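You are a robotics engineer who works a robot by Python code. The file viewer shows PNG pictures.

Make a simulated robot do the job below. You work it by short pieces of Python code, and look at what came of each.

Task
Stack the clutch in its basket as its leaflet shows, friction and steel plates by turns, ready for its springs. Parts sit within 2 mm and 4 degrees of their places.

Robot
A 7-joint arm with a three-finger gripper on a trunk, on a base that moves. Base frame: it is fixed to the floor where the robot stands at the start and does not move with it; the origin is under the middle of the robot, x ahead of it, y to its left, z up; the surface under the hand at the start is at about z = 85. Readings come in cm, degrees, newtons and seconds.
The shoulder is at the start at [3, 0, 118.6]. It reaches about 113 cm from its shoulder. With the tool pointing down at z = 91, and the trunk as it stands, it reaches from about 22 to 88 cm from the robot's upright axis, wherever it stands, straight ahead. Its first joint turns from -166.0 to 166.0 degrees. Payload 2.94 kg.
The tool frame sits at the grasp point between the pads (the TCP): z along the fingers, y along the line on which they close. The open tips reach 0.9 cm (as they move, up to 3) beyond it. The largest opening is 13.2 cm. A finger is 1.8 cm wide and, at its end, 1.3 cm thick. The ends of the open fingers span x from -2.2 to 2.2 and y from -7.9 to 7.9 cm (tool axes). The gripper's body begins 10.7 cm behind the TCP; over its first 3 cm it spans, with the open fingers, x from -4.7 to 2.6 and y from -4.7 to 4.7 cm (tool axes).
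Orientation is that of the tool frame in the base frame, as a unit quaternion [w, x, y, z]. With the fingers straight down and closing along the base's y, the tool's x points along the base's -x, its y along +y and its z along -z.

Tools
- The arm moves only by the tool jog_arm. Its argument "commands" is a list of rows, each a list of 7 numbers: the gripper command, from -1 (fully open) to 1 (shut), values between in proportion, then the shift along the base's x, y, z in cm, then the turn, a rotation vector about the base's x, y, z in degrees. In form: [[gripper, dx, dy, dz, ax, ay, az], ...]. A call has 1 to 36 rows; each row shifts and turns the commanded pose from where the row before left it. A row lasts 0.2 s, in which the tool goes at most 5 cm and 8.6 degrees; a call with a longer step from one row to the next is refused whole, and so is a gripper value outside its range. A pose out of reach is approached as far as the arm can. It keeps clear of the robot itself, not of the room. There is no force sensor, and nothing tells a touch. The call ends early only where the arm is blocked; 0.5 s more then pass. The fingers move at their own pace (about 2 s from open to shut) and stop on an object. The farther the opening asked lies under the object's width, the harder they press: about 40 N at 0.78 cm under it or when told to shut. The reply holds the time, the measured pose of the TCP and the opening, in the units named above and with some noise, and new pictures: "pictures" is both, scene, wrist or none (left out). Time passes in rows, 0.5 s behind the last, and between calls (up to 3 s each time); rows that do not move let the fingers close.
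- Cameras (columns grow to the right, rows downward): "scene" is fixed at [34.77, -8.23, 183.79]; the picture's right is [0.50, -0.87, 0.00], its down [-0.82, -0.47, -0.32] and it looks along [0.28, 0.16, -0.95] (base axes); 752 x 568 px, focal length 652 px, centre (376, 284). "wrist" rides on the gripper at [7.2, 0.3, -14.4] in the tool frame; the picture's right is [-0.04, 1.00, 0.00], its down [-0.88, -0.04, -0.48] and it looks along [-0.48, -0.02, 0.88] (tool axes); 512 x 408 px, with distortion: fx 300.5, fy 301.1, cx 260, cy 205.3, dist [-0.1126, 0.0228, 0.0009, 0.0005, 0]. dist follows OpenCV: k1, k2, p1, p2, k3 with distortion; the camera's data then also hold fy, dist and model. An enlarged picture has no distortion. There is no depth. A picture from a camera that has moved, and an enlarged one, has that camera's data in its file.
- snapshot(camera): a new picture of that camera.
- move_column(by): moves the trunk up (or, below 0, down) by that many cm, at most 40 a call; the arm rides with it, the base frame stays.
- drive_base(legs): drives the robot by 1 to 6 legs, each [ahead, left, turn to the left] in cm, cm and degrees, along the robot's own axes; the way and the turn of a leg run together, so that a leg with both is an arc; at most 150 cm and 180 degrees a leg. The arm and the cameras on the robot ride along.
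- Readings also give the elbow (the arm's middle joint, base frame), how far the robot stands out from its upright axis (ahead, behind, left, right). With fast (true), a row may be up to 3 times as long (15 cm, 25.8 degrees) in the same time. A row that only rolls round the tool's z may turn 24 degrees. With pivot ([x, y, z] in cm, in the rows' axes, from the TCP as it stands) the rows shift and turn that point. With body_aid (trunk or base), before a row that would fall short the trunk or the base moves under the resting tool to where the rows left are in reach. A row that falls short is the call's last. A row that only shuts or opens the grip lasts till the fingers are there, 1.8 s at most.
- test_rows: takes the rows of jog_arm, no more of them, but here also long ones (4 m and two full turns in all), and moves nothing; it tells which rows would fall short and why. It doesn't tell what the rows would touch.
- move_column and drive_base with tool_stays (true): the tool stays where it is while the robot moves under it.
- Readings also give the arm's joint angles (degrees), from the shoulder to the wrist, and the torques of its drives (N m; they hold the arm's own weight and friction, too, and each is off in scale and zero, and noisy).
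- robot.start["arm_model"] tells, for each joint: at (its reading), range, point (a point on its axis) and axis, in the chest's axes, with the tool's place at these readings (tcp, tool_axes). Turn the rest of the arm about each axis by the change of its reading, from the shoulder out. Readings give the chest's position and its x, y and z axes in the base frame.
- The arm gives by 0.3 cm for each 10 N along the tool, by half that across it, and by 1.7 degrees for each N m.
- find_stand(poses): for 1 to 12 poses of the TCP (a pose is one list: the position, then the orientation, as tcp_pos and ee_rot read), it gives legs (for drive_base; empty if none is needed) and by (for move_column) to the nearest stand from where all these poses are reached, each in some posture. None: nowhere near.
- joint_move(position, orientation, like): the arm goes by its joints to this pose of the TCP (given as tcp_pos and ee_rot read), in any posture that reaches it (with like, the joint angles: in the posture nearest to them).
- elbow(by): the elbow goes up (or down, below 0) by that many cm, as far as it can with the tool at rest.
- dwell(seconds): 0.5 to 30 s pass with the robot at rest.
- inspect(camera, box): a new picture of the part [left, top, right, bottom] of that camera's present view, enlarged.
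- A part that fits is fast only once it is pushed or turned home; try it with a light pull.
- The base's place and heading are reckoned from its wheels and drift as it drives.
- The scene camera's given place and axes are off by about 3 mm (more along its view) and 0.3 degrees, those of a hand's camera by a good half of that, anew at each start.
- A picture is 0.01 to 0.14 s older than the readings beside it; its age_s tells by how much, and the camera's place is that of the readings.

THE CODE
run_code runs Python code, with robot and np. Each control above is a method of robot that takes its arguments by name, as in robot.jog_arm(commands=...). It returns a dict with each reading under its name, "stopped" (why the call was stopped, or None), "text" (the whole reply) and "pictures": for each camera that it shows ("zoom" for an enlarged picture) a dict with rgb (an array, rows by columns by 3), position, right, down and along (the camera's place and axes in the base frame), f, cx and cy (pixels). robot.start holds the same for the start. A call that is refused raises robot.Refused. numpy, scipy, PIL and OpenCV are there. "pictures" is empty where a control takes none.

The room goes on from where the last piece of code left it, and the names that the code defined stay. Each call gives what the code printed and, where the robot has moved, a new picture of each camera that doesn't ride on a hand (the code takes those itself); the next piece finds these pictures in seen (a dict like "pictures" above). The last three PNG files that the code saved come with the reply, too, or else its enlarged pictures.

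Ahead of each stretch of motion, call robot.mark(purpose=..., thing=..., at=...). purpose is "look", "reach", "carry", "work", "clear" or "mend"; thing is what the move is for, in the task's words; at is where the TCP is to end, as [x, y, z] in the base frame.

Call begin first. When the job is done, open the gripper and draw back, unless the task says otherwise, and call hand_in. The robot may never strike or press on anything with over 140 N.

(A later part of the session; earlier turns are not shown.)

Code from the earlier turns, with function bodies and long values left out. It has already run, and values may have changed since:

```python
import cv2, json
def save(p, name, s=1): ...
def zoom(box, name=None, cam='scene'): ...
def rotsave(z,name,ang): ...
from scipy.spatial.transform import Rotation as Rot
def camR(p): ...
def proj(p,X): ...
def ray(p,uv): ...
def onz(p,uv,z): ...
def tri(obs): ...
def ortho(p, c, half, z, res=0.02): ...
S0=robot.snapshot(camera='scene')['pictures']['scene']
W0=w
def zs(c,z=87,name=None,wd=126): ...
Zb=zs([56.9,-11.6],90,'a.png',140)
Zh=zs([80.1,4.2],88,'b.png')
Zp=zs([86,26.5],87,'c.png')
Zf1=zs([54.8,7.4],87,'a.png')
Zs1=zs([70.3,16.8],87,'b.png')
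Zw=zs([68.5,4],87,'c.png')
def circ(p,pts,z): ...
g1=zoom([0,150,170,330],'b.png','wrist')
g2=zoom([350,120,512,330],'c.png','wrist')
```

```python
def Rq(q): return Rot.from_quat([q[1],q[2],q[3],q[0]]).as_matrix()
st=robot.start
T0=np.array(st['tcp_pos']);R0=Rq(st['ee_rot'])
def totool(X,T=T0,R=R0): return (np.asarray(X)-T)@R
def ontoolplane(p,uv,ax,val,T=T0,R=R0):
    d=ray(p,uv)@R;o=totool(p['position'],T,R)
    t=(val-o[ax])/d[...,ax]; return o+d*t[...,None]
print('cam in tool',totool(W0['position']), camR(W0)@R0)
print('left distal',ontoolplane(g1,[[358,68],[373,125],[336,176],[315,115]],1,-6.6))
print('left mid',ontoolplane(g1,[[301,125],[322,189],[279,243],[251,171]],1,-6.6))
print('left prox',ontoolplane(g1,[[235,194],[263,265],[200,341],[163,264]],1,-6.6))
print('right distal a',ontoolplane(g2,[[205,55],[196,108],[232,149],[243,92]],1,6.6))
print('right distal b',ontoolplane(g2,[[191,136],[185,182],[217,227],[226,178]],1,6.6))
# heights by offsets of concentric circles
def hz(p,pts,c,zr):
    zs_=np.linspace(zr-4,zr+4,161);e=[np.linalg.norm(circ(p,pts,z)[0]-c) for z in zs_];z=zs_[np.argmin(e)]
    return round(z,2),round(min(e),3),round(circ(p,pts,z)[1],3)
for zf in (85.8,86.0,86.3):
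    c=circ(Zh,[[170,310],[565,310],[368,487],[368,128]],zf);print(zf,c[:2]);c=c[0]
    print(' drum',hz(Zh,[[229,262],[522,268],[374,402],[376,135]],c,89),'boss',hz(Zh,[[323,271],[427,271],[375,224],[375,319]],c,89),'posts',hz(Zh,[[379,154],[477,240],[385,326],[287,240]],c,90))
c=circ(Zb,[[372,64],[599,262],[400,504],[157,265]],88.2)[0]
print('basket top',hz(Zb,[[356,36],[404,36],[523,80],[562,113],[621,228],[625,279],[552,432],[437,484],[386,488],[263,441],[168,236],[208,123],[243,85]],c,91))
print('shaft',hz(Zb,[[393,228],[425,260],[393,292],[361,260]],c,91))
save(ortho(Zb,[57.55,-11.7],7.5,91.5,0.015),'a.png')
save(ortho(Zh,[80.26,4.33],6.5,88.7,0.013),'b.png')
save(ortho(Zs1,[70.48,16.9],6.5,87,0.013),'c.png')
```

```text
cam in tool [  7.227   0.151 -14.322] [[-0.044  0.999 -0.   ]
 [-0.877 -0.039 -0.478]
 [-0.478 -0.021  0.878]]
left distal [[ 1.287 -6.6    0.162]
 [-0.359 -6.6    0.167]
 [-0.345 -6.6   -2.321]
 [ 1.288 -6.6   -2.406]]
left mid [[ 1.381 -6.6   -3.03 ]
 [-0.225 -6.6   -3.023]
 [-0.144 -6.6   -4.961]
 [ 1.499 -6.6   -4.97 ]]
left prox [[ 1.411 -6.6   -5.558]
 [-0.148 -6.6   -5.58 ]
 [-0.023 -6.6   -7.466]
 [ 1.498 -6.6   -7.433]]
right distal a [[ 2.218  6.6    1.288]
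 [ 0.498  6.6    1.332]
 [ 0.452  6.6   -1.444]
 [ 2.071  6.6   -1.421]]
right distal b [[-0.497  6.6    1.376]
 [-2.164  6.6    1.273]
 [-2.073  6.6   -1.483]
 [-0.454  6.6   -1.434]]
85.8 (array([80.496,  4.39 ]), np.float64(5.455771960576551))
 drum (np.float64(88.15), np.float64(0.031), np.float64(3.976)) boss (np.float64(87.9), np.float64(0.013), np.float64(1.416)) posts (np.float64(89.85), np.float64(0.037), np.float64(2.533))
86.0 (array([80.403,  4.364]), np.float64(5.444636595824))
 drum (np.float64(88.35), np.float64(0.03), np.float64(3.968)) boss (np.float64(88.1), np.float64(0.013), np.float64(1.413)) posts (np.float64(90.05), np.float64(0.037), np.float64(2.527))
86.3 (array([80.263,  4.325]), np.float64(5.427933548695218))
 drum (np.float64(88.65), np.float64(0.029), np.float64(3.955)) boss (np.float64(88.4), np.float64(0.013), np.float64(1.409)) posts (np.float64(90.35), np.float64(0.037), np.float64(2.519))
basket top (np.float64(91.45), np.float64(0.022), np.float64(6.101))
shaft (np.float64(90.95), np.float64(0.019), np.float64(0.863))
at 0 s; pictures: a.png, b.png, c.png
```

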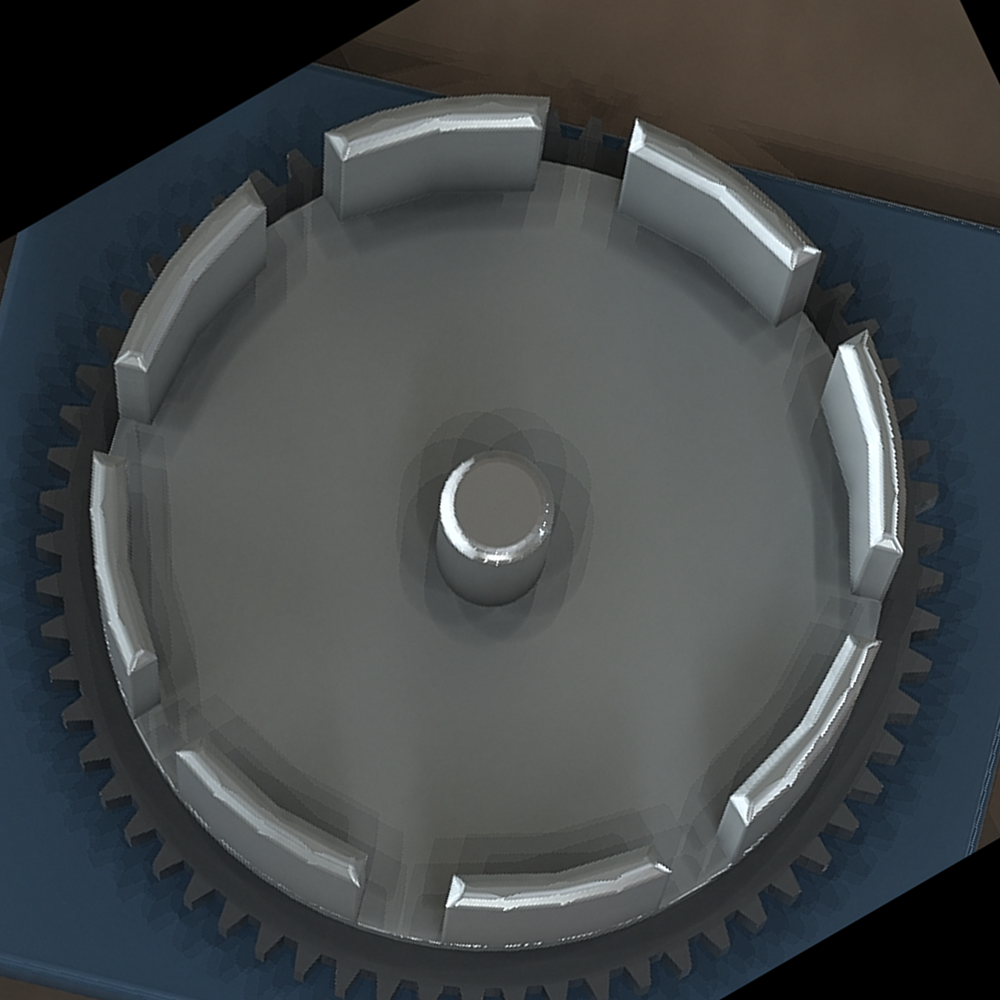

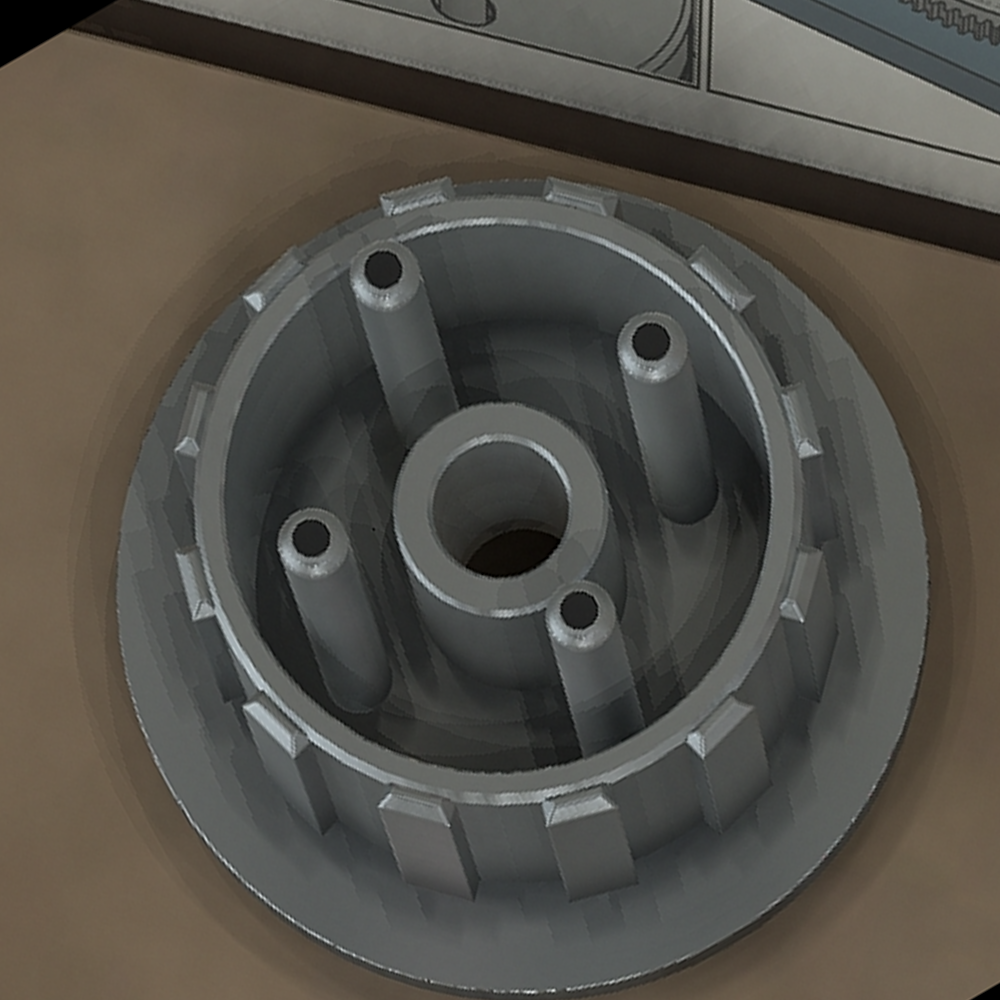

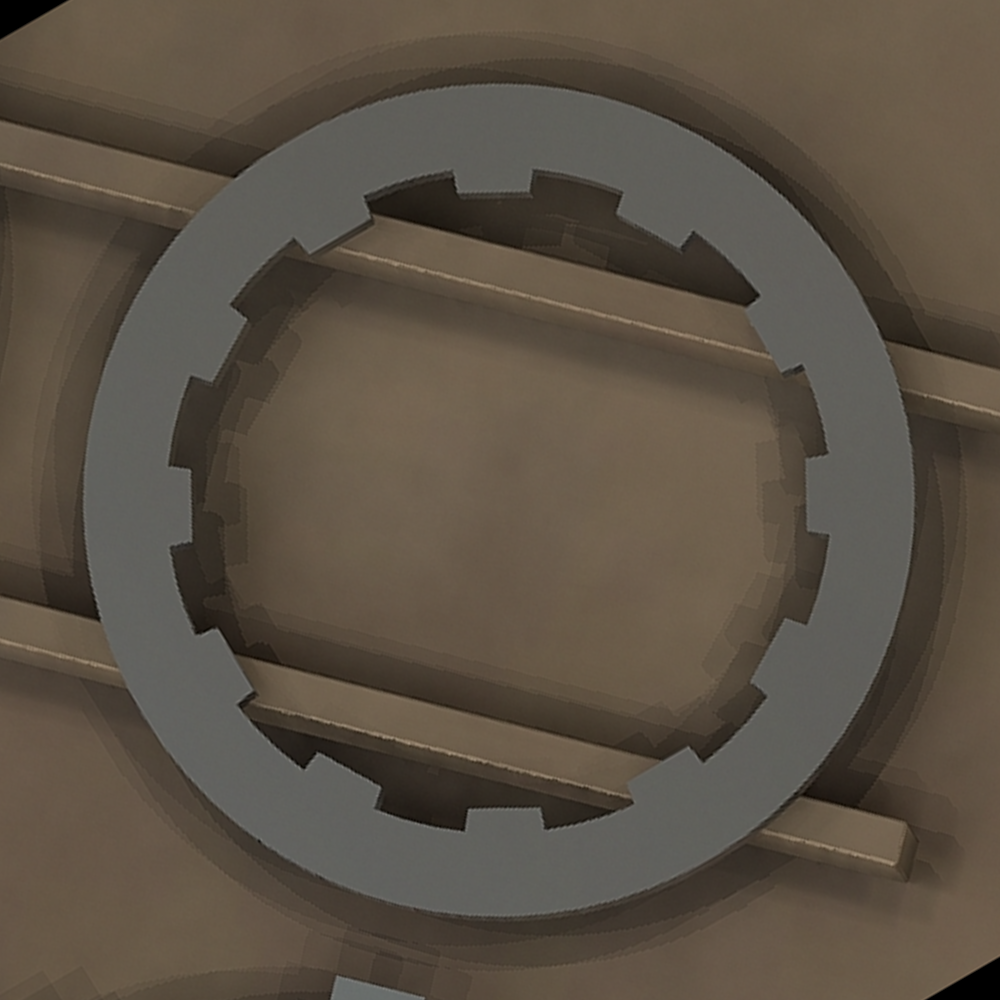

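```python
L=[]
for i in range(8):
    r=robot.snapshot(camera='wrist');p=r['pictures']['wrist']
    if i==0: print(r['text']); print(r.keys())
    print(r.get('tcp_pos'),r.get('ee_rot'),r.get('gripper_width'),r.get('joint angles'),p['position'],p['along'],p['right'])
print(robot.start['pictures']['wrist']['position'],robot.start['pictures']['wrist']['along'])
print([m for m in dir(robot) if not m.startswith('_')])
```

```text
taken
dict_keys(['stopped', 'text', 'taken', 'pictures'])
None None None None [ 42.23  21.57 134.7 ] [ 0.474 -0.022 -0.88 ] [ 0.044  0.999 -0.002]
None None None None [ 42.23  21.57 134.7 ] [ 0.474 -0.022 -0.88 ] [ 0.044  0.999 -0.002]
None None None None [ 42.23  21.57 134.7 ] [ 0.474 -0.022 -0.88 ] [ 0.044  0.999 -0.002]
None None None None [ 42.23  21.57 134.7 ] [ 0.474 -0.022 -0.88 ] [ 0.044  0.999 -0.002]
None None None None [ 42.23  21.57 134.7 ] [ 0.474 -0.022 -0.88 ] [ 0.044  0.999 -0.002]
None None None None [ 42.23  21.57 134.7 ] [ 0.474 -0.022 -0.88 ] [ 0.044  0.999 -0.002]
None None None None [ 42.23  21.57 134.7 ] [ 0.474 -0.022 -0.88 ] [ 0.044  0.999 -0.002]
None None None None [ 42.23  21.57 134.7 ] [ 0.474 -0.022 -0.88 ] [ 0.044  0.999 -0.002]
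[ 42.23  21.57 134.7 ] [ 0.474 -0.022 -0.88 ]
['Refused', 'start']
at 0 s; pictures: none, as the robot has not moved
```

```python
for i in range(4):
    r=robot.dwell(seconds=0.5); p=robot.snapshot(camera='wrist')['pictures']['wrist']
    T=np.array(r['tcp_pos']);R=Rq(r['ee_rot'])
    print(r['tcp_pos'],r['ee_rot'],r['gripper_width'],r['joint angles'],r['joint torques'],p['position'],p['along'],totool(p['position'],T,R))
def qdown(yaw):
    R=Rot.from_euler('z',yaw,degrees=True).as_matrix()@np.diag([-1.,1,-1])
    q=Rot.from_matrix(R).as_quat(); return [float(q[3]),float(q[0]),float(q[1]),float(q[2])]
P=[[57.5,-11.7,92],[66.7,6.9,89],[80.3,4.3,89],[55.3,7.5,88],[65,45,88],[77,42,88],[85.7,26.4,90],[84,38.5,89]]
r=robot.find_stand(poses=[p+qdown(-13) for p in P]); print(r['text'])
for p in P:
    d=np.array(p)-T0
    print(p,robot.test_rows(commands=[[0,*map(float,d),0,0,-13]])['text'])
```

```text
[49.35, 21.41, 120.38] [-0.002, 0.0, 1.0, -0.001] 13.19 [-24.7, 2.5, 14.4, 98.1, 0.0, 64.9, 24.7] [-1.51, -12.44, -20.35, -11.18, 0.22, -0.26, -0.05] [ 42.19  21.61 134.74] [ 0.473 -0.024 -0.88 ] [  7.217   0.171 -14.332]
[49.36, 21.41, 120.38] [-0.002, 0.0, 1.0, -0.001] 13.19 [-24.7, 2.5, 14.4, 98.1, 0.0, 64.9, 24.7] [-1.9, -12.79, -20.6, -11.09, 0.25, -0.28, -0.08] [ 42.2   21.61 134.74] [ 0.473 -0.023 -0.881] [  7.217   0.171 -14.332]
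[49.36, 21.41, 120.38] [-0.002, 0.0, 1.0, -0.001] 13.19 [-24.7, 2.5, 14.4, 98.1, 0.0, 64.9, 24.7] [-1.9, -12.96, -20.63, -11.2, 0.17, -0.28, -0.06] [ 42.2   21.61 134.74] [ 0.473 -0.023 -0.881] [  7.217   0.171 -14.332]
[49.36, 21.41, 120.38] [-0.002, 0.0, 1.0, -0.001] 13.19 [-24.7, 2.5, 14.4, 98.1, 0.0, 64.9, 24.7] [-1.53, -12.81, -20.63, -11.38, 0.23, -0.27, -0.07] [ 42.2   21.61 134.74] [ 0.473 -0.023 -0.881] [  7.217   0.171 -14.332]
legs: [[15.0, 15.0, 0.0]]
by: 0.0
[57.5, -11.7, 92] every row is in reach
[66.7, 6.9, 89] every row is in reach
[80.3, 4.3, 89] every row is in reach
[55.3, 7.5, 88] every row is in reach
[65, 45, 88] every row is in reach
[77, 42, 88] every row is in reach
[85.7, 26.4, 90] every row is in reach
[84, 38.5, 89] would fall short: row 1 (row 1: the arm is stretched; short by 3.8 cm and 1.0 degrees; no clear posture reaches the last pose from here; it does with the base 7.1 cm ahead and 7.1 to the left; it does with the tool turned by [16.0, -25.0, 0.0] degrees about the base axes; with body_aid the robot looks for a place from which the rows are in reach)
at 2 s; pictures: scene
```

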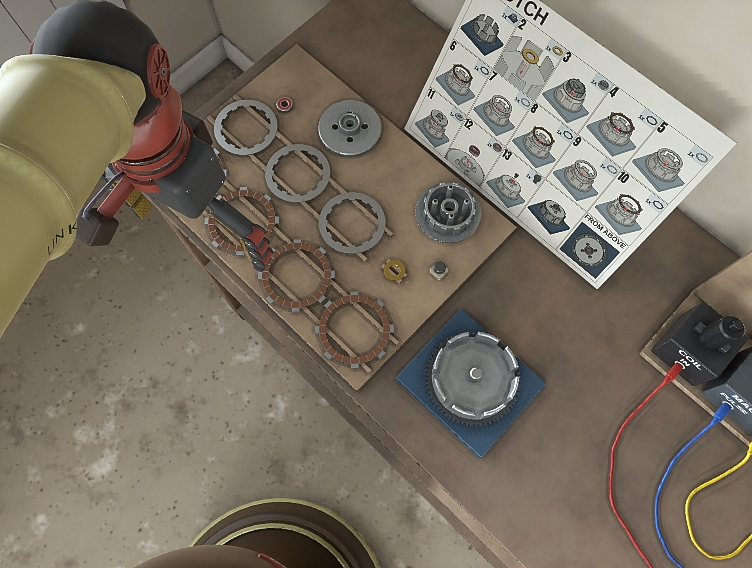

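```python
import time,pickle
def mosaic(cam,box,zf,f=None):
    W,H=(512,408) if cam=='wrist' else (752,568)
    tw,th=W/zf,H/zf
    l,t,r,b=box; l=max(l,0);t=max(t,0);r=min(r,W);b=min(b,H)
    nx=max(1,int(np.ceil((r-l-tw)/(tw*0.85)))+1); ny=max(1,int(np.ceil((b-t-th)/(th*0.85)))+1)
    xs=np.linspace(l,r-tw,nx) if nx>1 else [np.clip((l+r-tw)/2,0,W-tw)]
    ys=np.linspace(t,b-th,ny) if ny>1 else [np.clip((t+b-th)/2,0,H-th)]
    tiles=[zoom([int(x),int(y),int(x+tw),int(y+th)],None,cam) for y in ys for x in xs]
    f=f or float(np.median([q['f'] for q in tiles]))
    x0=min(-q['cx']/q['f'] for q in tiles);x1=max((q['rgb'].shape[1]-q['cx'])/q['f'] for q in tiles)
    y0=min(-q['cy']/q['f'] for q in tiles);y1=max((q['rgb'].shape[0]-q['cy'])/q['f'] for q in tiles)
    w,h=int((x1-x0)*f),int((y1-y0)*f);cx,cy=-x0*f-0.5,-y0*f-0.5
    acc=np.zeros((h,w,3),np.float32);ws=np.zeros((h,w),np.float32)
    for q in tiles:
        s=f/q['f'];hh,ww=q['rgb'].shape[:2]
        M=np.array([[s,0,cx-s*(q['cx']-0.5)],[0,s,cy-s*(q['cy']-0.5)]])
        wt=np.outer(np.minimum(np.arange(hh),np.arange(hh)[::-1]).clip(2,42)-2,np.minimum(np.arange(ww),np.arange(ww)[::-1]).clip(2,42)-2).astype(np.float32)
        wt=cv2.warpAffine(wt,M,(w,h))
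        acc+=cv2.warpAffine(q['rgb'].astype(np.float32),M,(w,h),flags=cv2.INTER_CUBIC,borderMode=cv2.BORDER_REPLICATE)*wt[...,None];ws+=wt
    out={k:np.mean([q[k] for q in tiles],0) for k in('position','right','down','along')}
    out.update(rgb=(acc/np.maximum(ws,1e-6)[...,None]).clip(0,255).astype(np.uint8),f=f,cx=cx,cy=cy,n=len(tiles),spread=np.ptp([q['position'] for q in tiles],axis=0))
    return out
t=time.time()
M0=mosaic('wrist',[0,70,470,350],3.5); print(M0['n'],M0['f'],M0['rgb'].shape,M0['spread'],time.time()-t)
M0['T']=T;M0['R']=R;M0['w']=13.19
save(M0,'m0.png')
SM0=mosaic('scene',[190,40,560,470],4); print(SM0['n'],SM0['f'],SM0['rgb'].shape,time.time()-t)
P2=[[p[0]-8,p[1]-14,p[2]] for p in P]
for p in P2:
    d=np.array(p)-T0
    print(p,robot.test_rows(commands=[[0,*map(float,d),0,0,-80]])['text'][:100])
save(SM0,'sm0.png',0.7); save(M0,'m0.png')
```

```text
12 974.55 (1035, 1678, 3) [0. 0. 0.] 10.738154411315918
12 2606.7 (1720, 1479, 3) 24.418651580810547
[49.5, -25.7, 92] every row is in reach
[58.7, -7.1, 89] every row is in reach
[72.3, -9.7, 89] every row is in reach
[47.3, -6.5, 88] every row is in reach
[57, 31, 88] every row is in reach
[69, 28, 88] every row is in reach
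[77.7, 12.399999999999999, 90] every row is in reach
[76, 24.5, 89] every row is in reach
at 2 s; pictures: scene, sm0.png, m0.png
```

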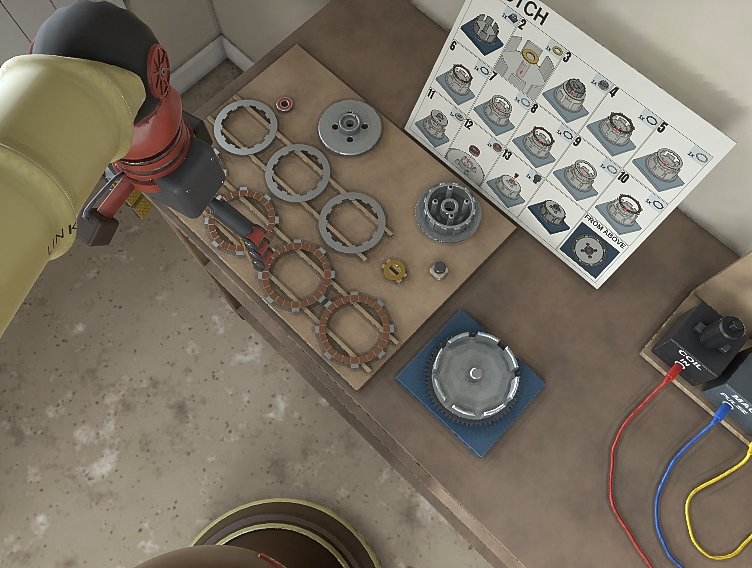

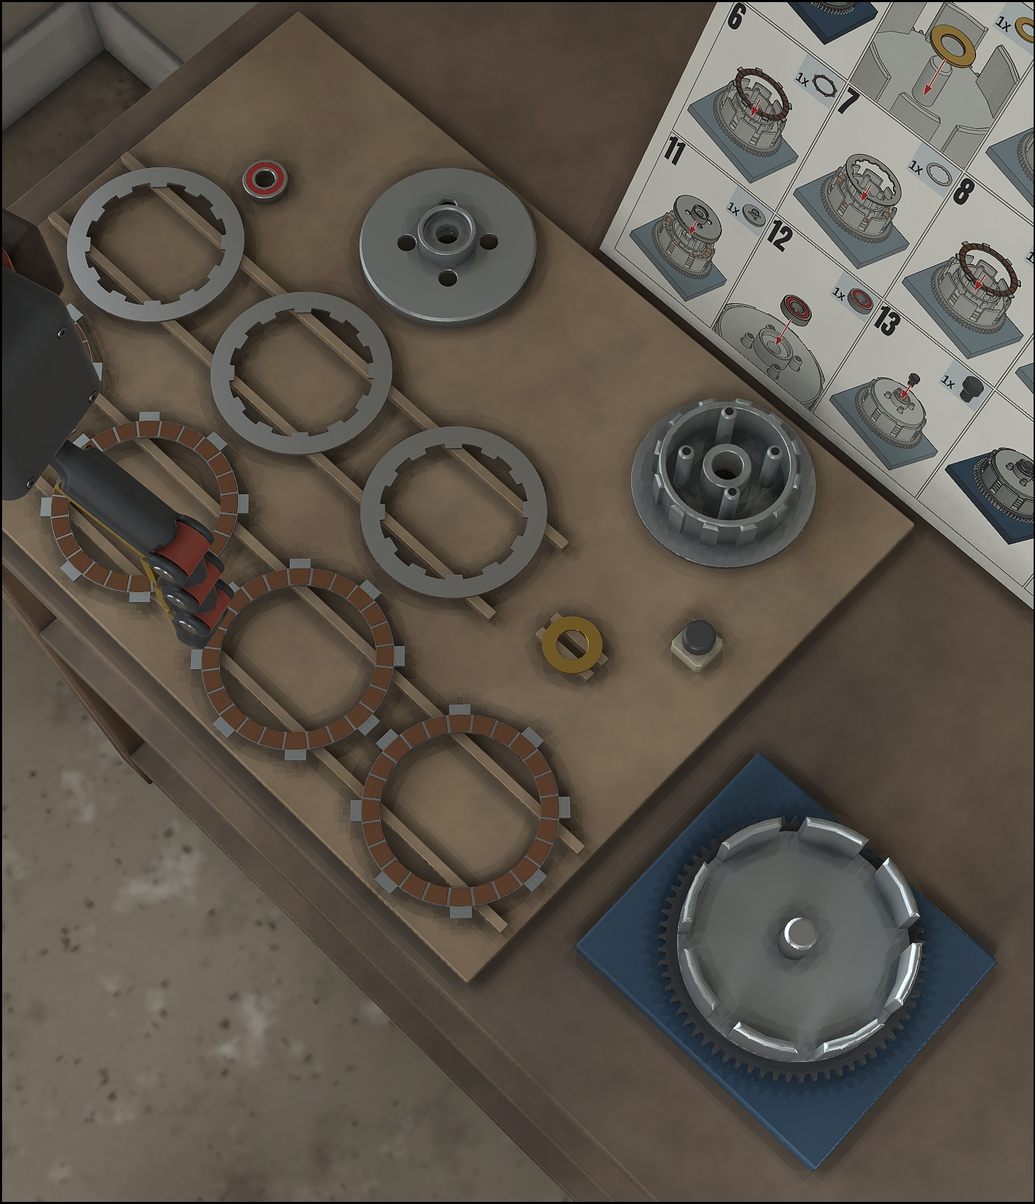

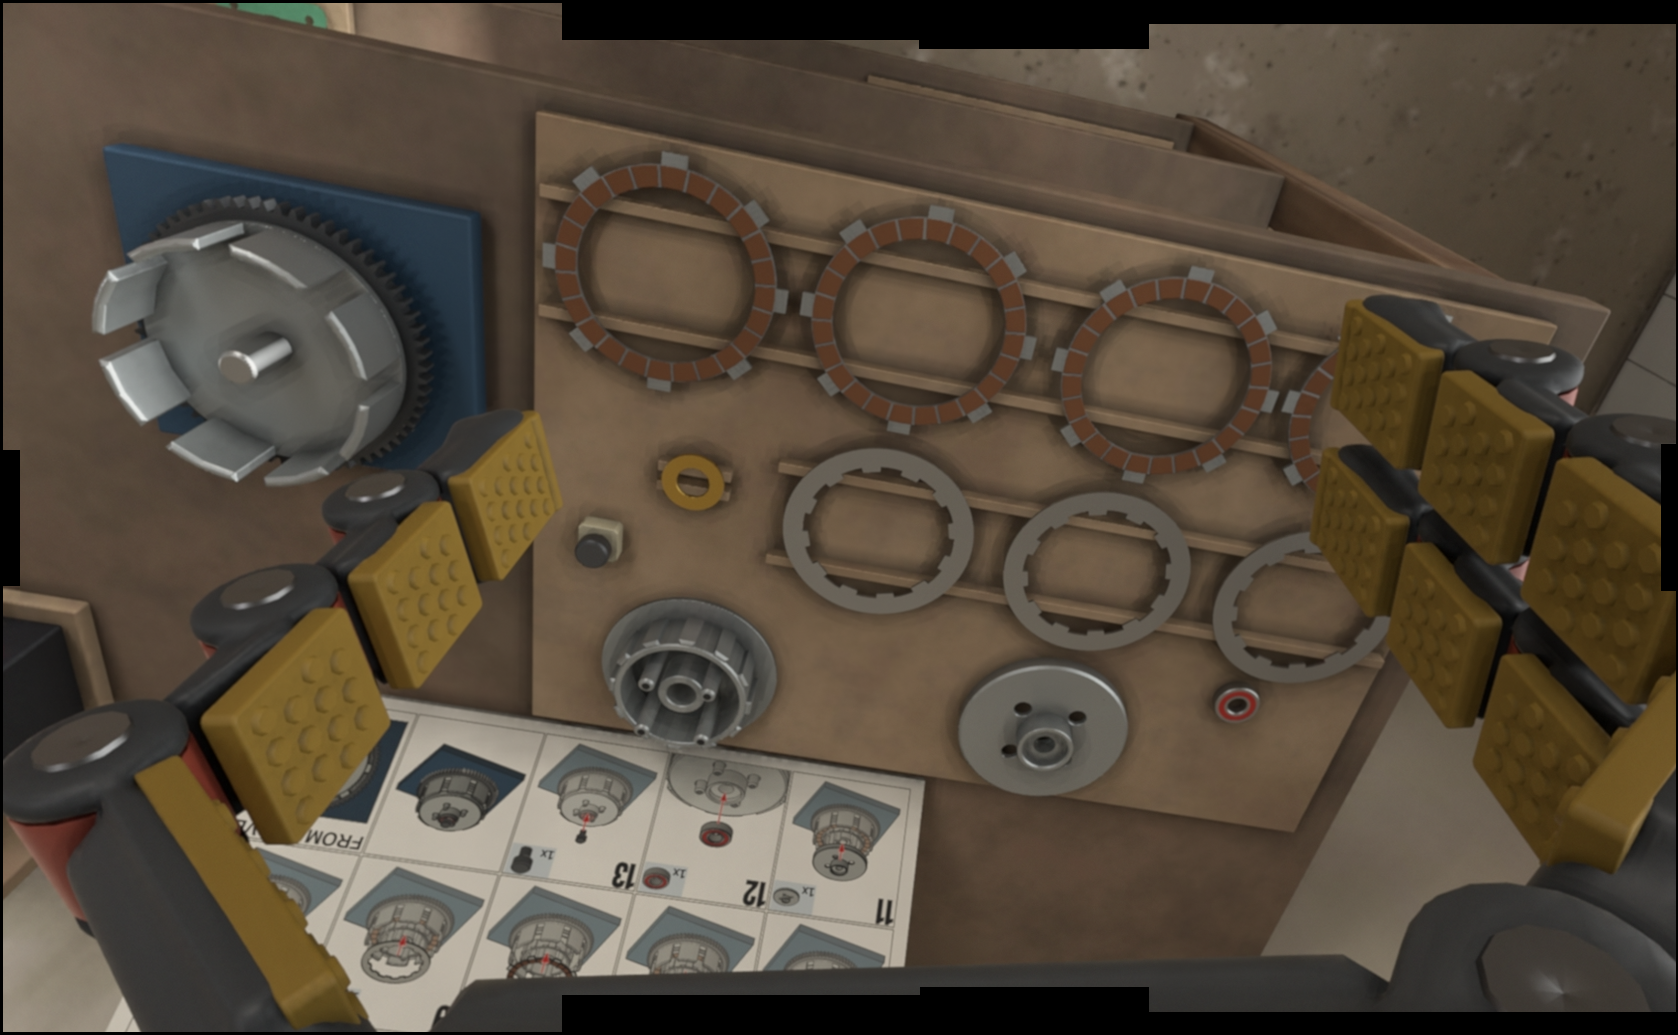

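```python
robot.mark(purpose='reach',thing='the clutch parts and their basket',at=[57.4,35.4,120.4])
r=robot.drive_base(legs=[[8,14,0]])
print(r['text'])
ST=r
VIEWS=[]
def wview(box=(0,0,512,350),zf=3.0,name=None,s=1):
    m=mosaic('wrist',list(box),zf)
    m['T']=np.array(ST['tcp_pos']);m['R']=Rq(ST['ee_rot']);m['w']=ST['gripper_width'];m['q']=ST['joint angles']
    VIEWS.append(m)
    if name: save(m,name,s)
    return m
M1=wview([0,60,512,350],3.5,'m1.png')
print(totool(M1['position'],M1['T'],M1['R']))
```

```text
time_s: 3.9
tcp_pos: [57.75, 35.44, 120.25]
ee_rot: [-0.002, 0.0, 1.0, -0.002]
gripper_width: 13.19
joint angles: [-24.7, 2.7, 14.4, 98.0, -0.1, 64.9, 24.7]
joint torques: [-0.71, -13.35, -20.94, -10.97, 0.23, -0.36, -0.06]
elbow: [21.58, 18.63, 160.94]
trunk travel left (down, up): [-25.0, 29.0]
robot x, y, heading: [8.03, 13.88, -0.1]
stands out: [55.7, 28.5, 30.4, 27.0]
chest position: [8.5, 14.31, 118.46]
chest axes: [[1.0, -0.001, -0.0041], [0.001, 1.0, -0.0031], [0.0041, 0.0031, 1.0]]
[  7.387   0.223 -14.352]
at 4 s; pictures: scene, m1.png
```

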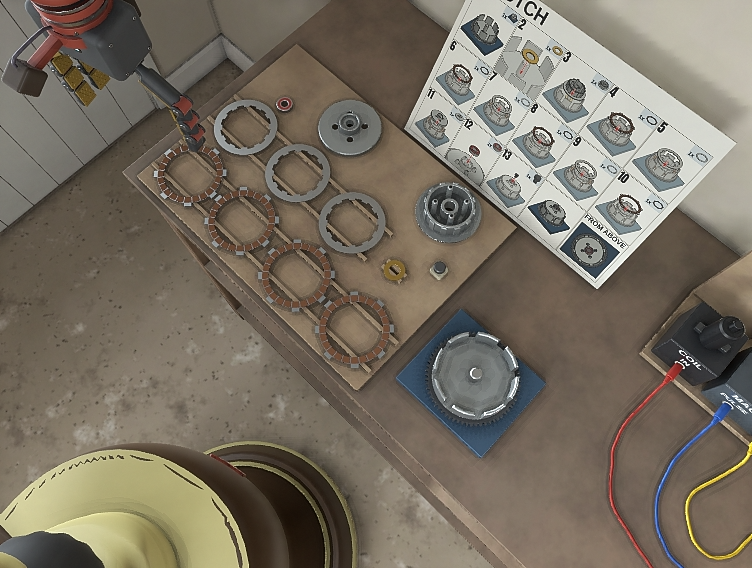

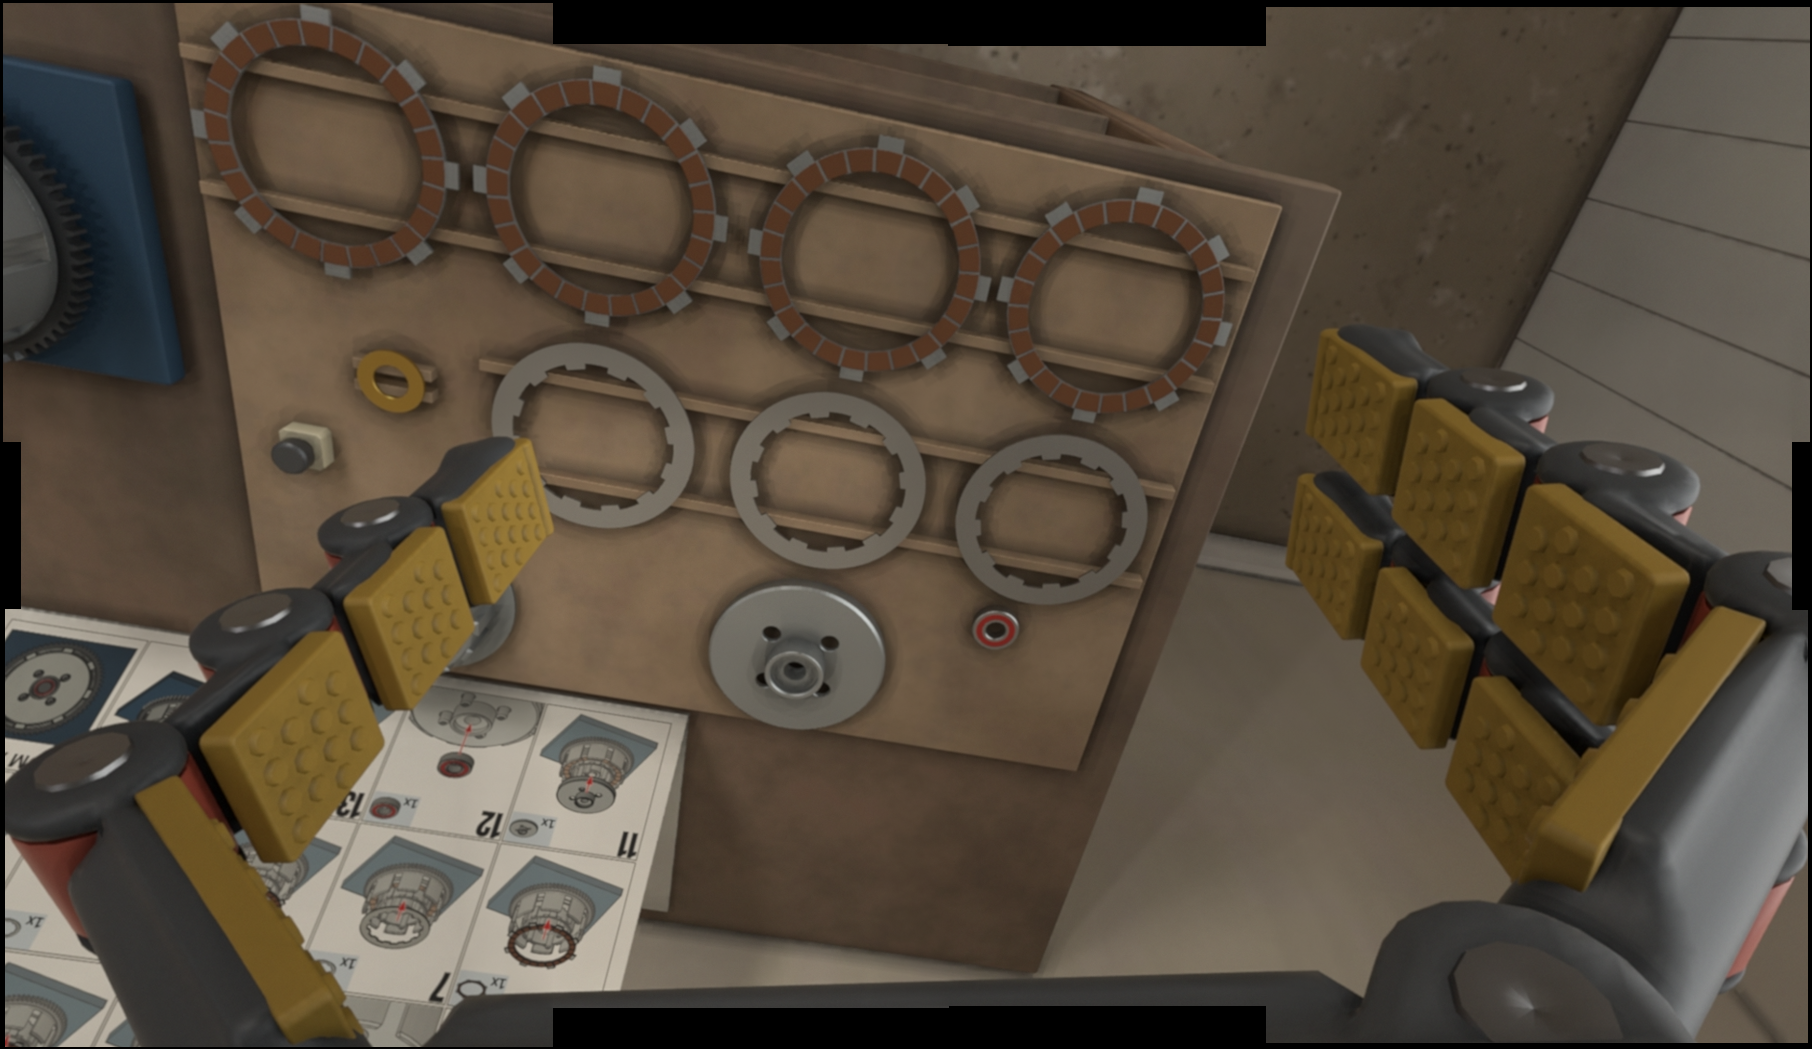

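```python
SM1=mosaic('scene',[140,40,560,470],4.5)
save(ortho(Zf1,[55.34+3,7.49-3],3.5,87,0.007),'a.png')
save(ortho(M1,[55.34,7.49],7,87,0.014),'b.png')
z=zoom([540,90,700,250]); rotsave(z,'c.png',32)
```

```text
at 4 s; pictures: a.png, b.png, c.png
```

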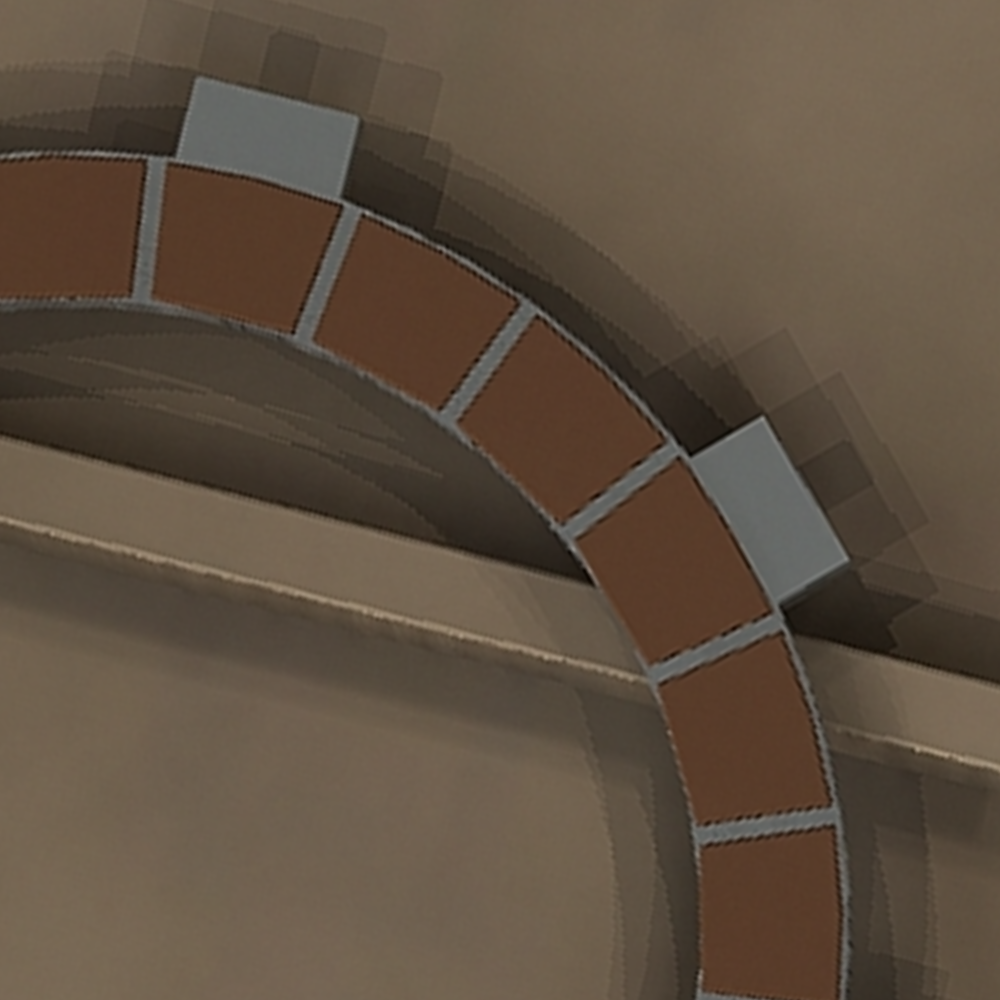

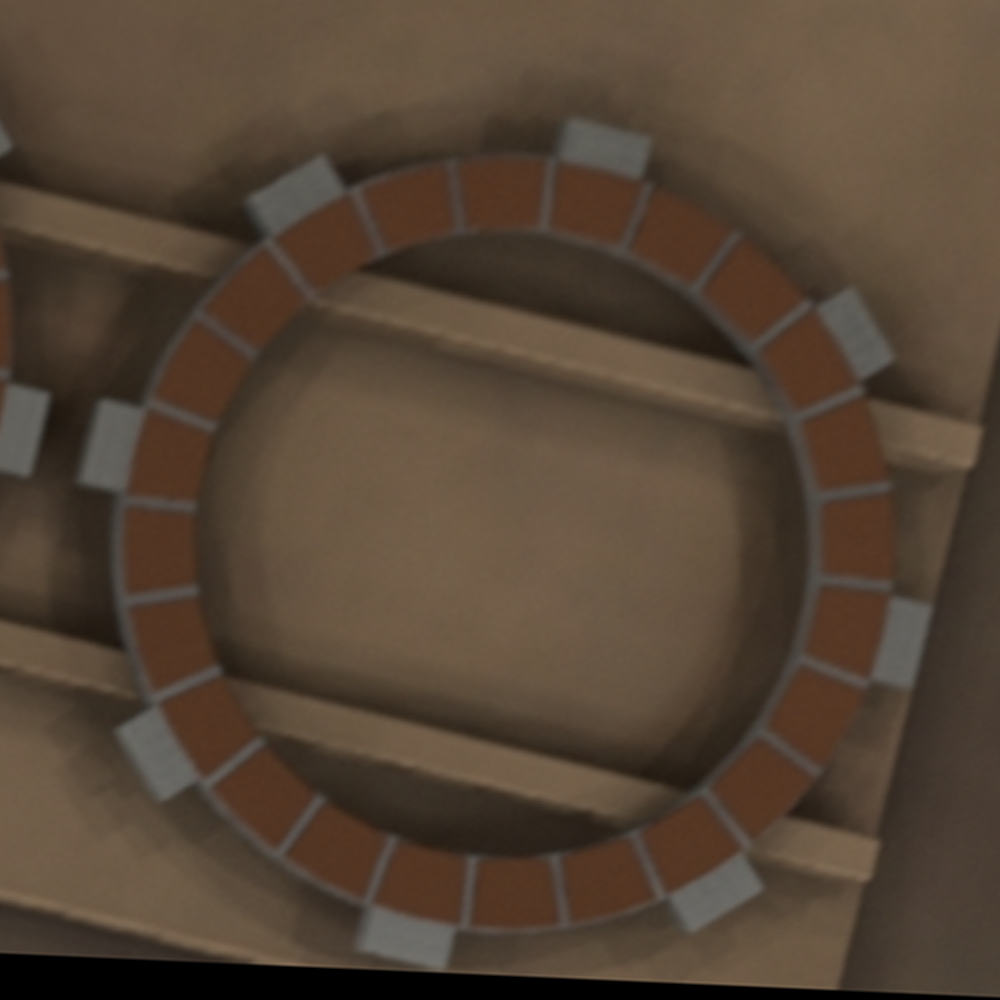

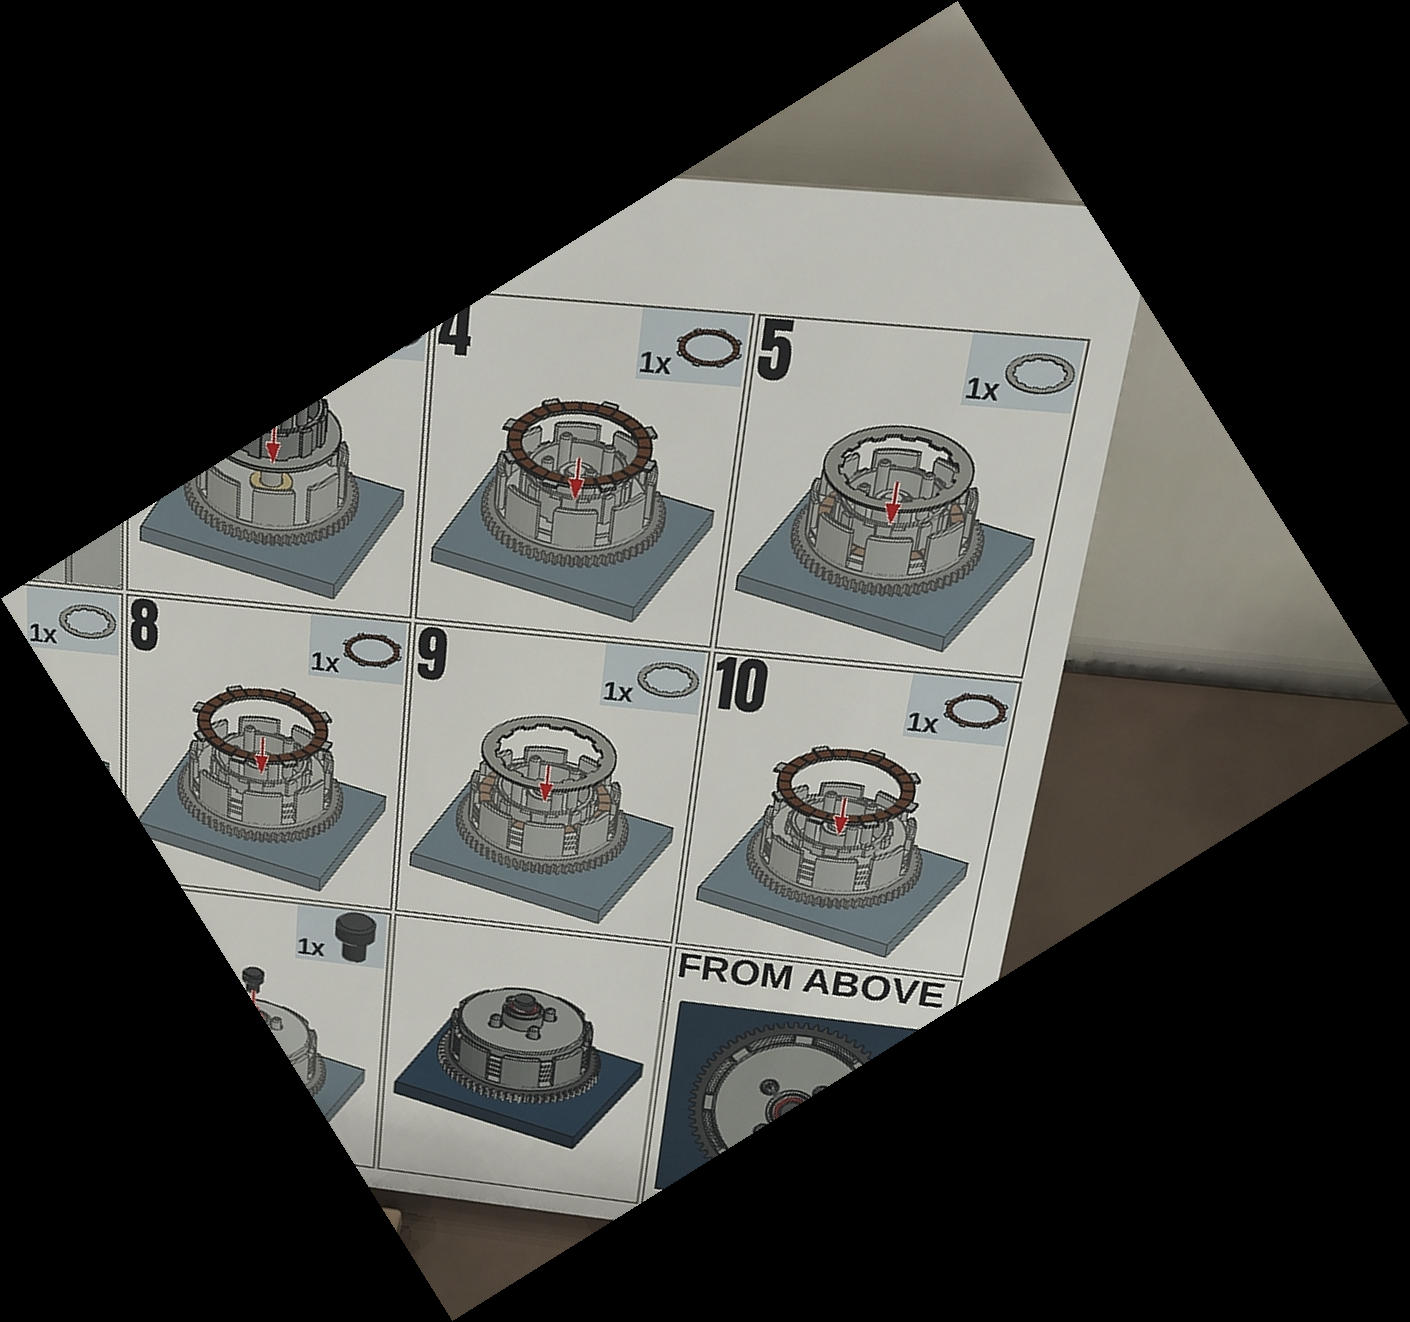

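```python
def Rdown(yaw): return Rot.from_euler('z',yaw,degrees=True).as_matrix()@np.diag([-1.,1,-1])
def yaw_of(R): return np.degrees(np.arctan2(-R[0,1],R[1,1]))
def gcmd(w): return float(np.clip(1-2*w/13.2,-1,1))
GW=13.2; LOG=[]
def cur(): return np.array(ST['tcp_pos']),Rq(ST['ee_rot'])
def run(rows,**k):
    global ST
    for i in range(0,len(rows),36):
        r=robot.jog_arm(commands=[[float(x) for x in q] for q in rows[i:i+36]],**k); ST=r; LOG.append((rows[i:i+36],r['tcp_pos'],r['ee_rot'],r['gripper_width'],r['joint torques']))
        if r['stopped']: print('STOPPED',r['stopped'],r['text']); break
    T,R=cur(); print('t',r['time_s'],'tcp',T,'yaw %.2f'%yaw_of(R),'toolz',R[:,2],'w',r['gripper_width'],'q',r['joint angles'],'tau',r['joint torques'],'chest',r['chest position'])
    return r
def plan(pts,R1=None,w=None,v=4.0,om=7.5,rad=4.0,wspan=(0,1),rspan=(0,1),nmin=2,tail=0):
    """rows through waypoints with rounded corners and eased ends"""
    T,R=cur(); P=[T]+[np.array(p,float) for p in pts]; path=[P[0]]
    for a,b,c in zip(P,P[1:],P[2:]):
        la,lc=np.linalg.norm(a-b),np.linalg.norm(c-b)
        p0=b+(a-b)/la*min(rad,la*0.5);p2=b+(c-b)/lc*min(rad,lc*0.5)
        path+=[(1-t)**2*p0+2*t*(1-t)*b+t*t*p2 for t in np.linspace(0,1,12)]
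    path=np.array(path+[P[-1]]); s=np.r_[0,np.cumsum(np.linalg.norm(np.diff(path,axis=0),axis=1))];Lt=s[-1]
    rv=np.zeros(3) if R1 is None else np.degrees(Rot.from_matrix(R1@R.T).as_rotvec())
    m=max(Lt/v,np.linalg.norm(rv)/om/(rspan[1]-rspan[0]))
    n=max(nmin,int(np.ceil(m+(2 if m>2 else 1))))
    vel=np.minimum(np.minimum(np.arange(n)+1,n-np.arange(n))/3,1); u=np.r_[0,np.cumsum(vel)]/vel.sum()
    X=np.stack([np.interp(u*Lt,s,path[:,i]) for i in range(3)],1) if Lt>1e-6 else np.tile(T,(n+1,1))
    ur=np.clip((u-rspan[0])/(rspan[1]-rspan[0]),0,1)
    rows=[]
    for i in range(n):
        g=GW if (w is None or u[i+1]<=wspan[0]) else w
        rows.append([gcmd(g),*(X[i+1]-X[i]),*(rv*(ur[i+1]-ur[i]))])
    rows+=[[rows[-1][0],0,0,0,0,0,0]]*tail
    return rows
def go(pts,R1=None,w=None,**k):
    global GW
    rows=plan(pts,R1,w,**k); r=run(rows)
    if w is not None: GW=w
    return r
robot.mark(purpose='reach',thing='thrust washer',at=[66.5,6.8,89.5])
go([[62,21,107]],Rdown(-50),w=11.6)
M2=wview([0,0,512,350],3.0,'a.png')
print(totool(M2['position'],M2['T'],M2['R']))
```

```text
t 6.9 tcp [ 61.78  20.78 107.25] yaw -49.95 toolz [-0.003 -0.001 -1.   ] w 11.61 q [-7.5, 6.5, 22.1, 102.6, 0.1, 48.6, 57.3] tau [-1.54, -13.46, -21.19, -9.97, 0.17, -0.31, -0.01] chest [8.62, 14.13, 118.55]
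[  7.281   0.113 -14.263]
at 7 s; pictures: scene, a.png
```

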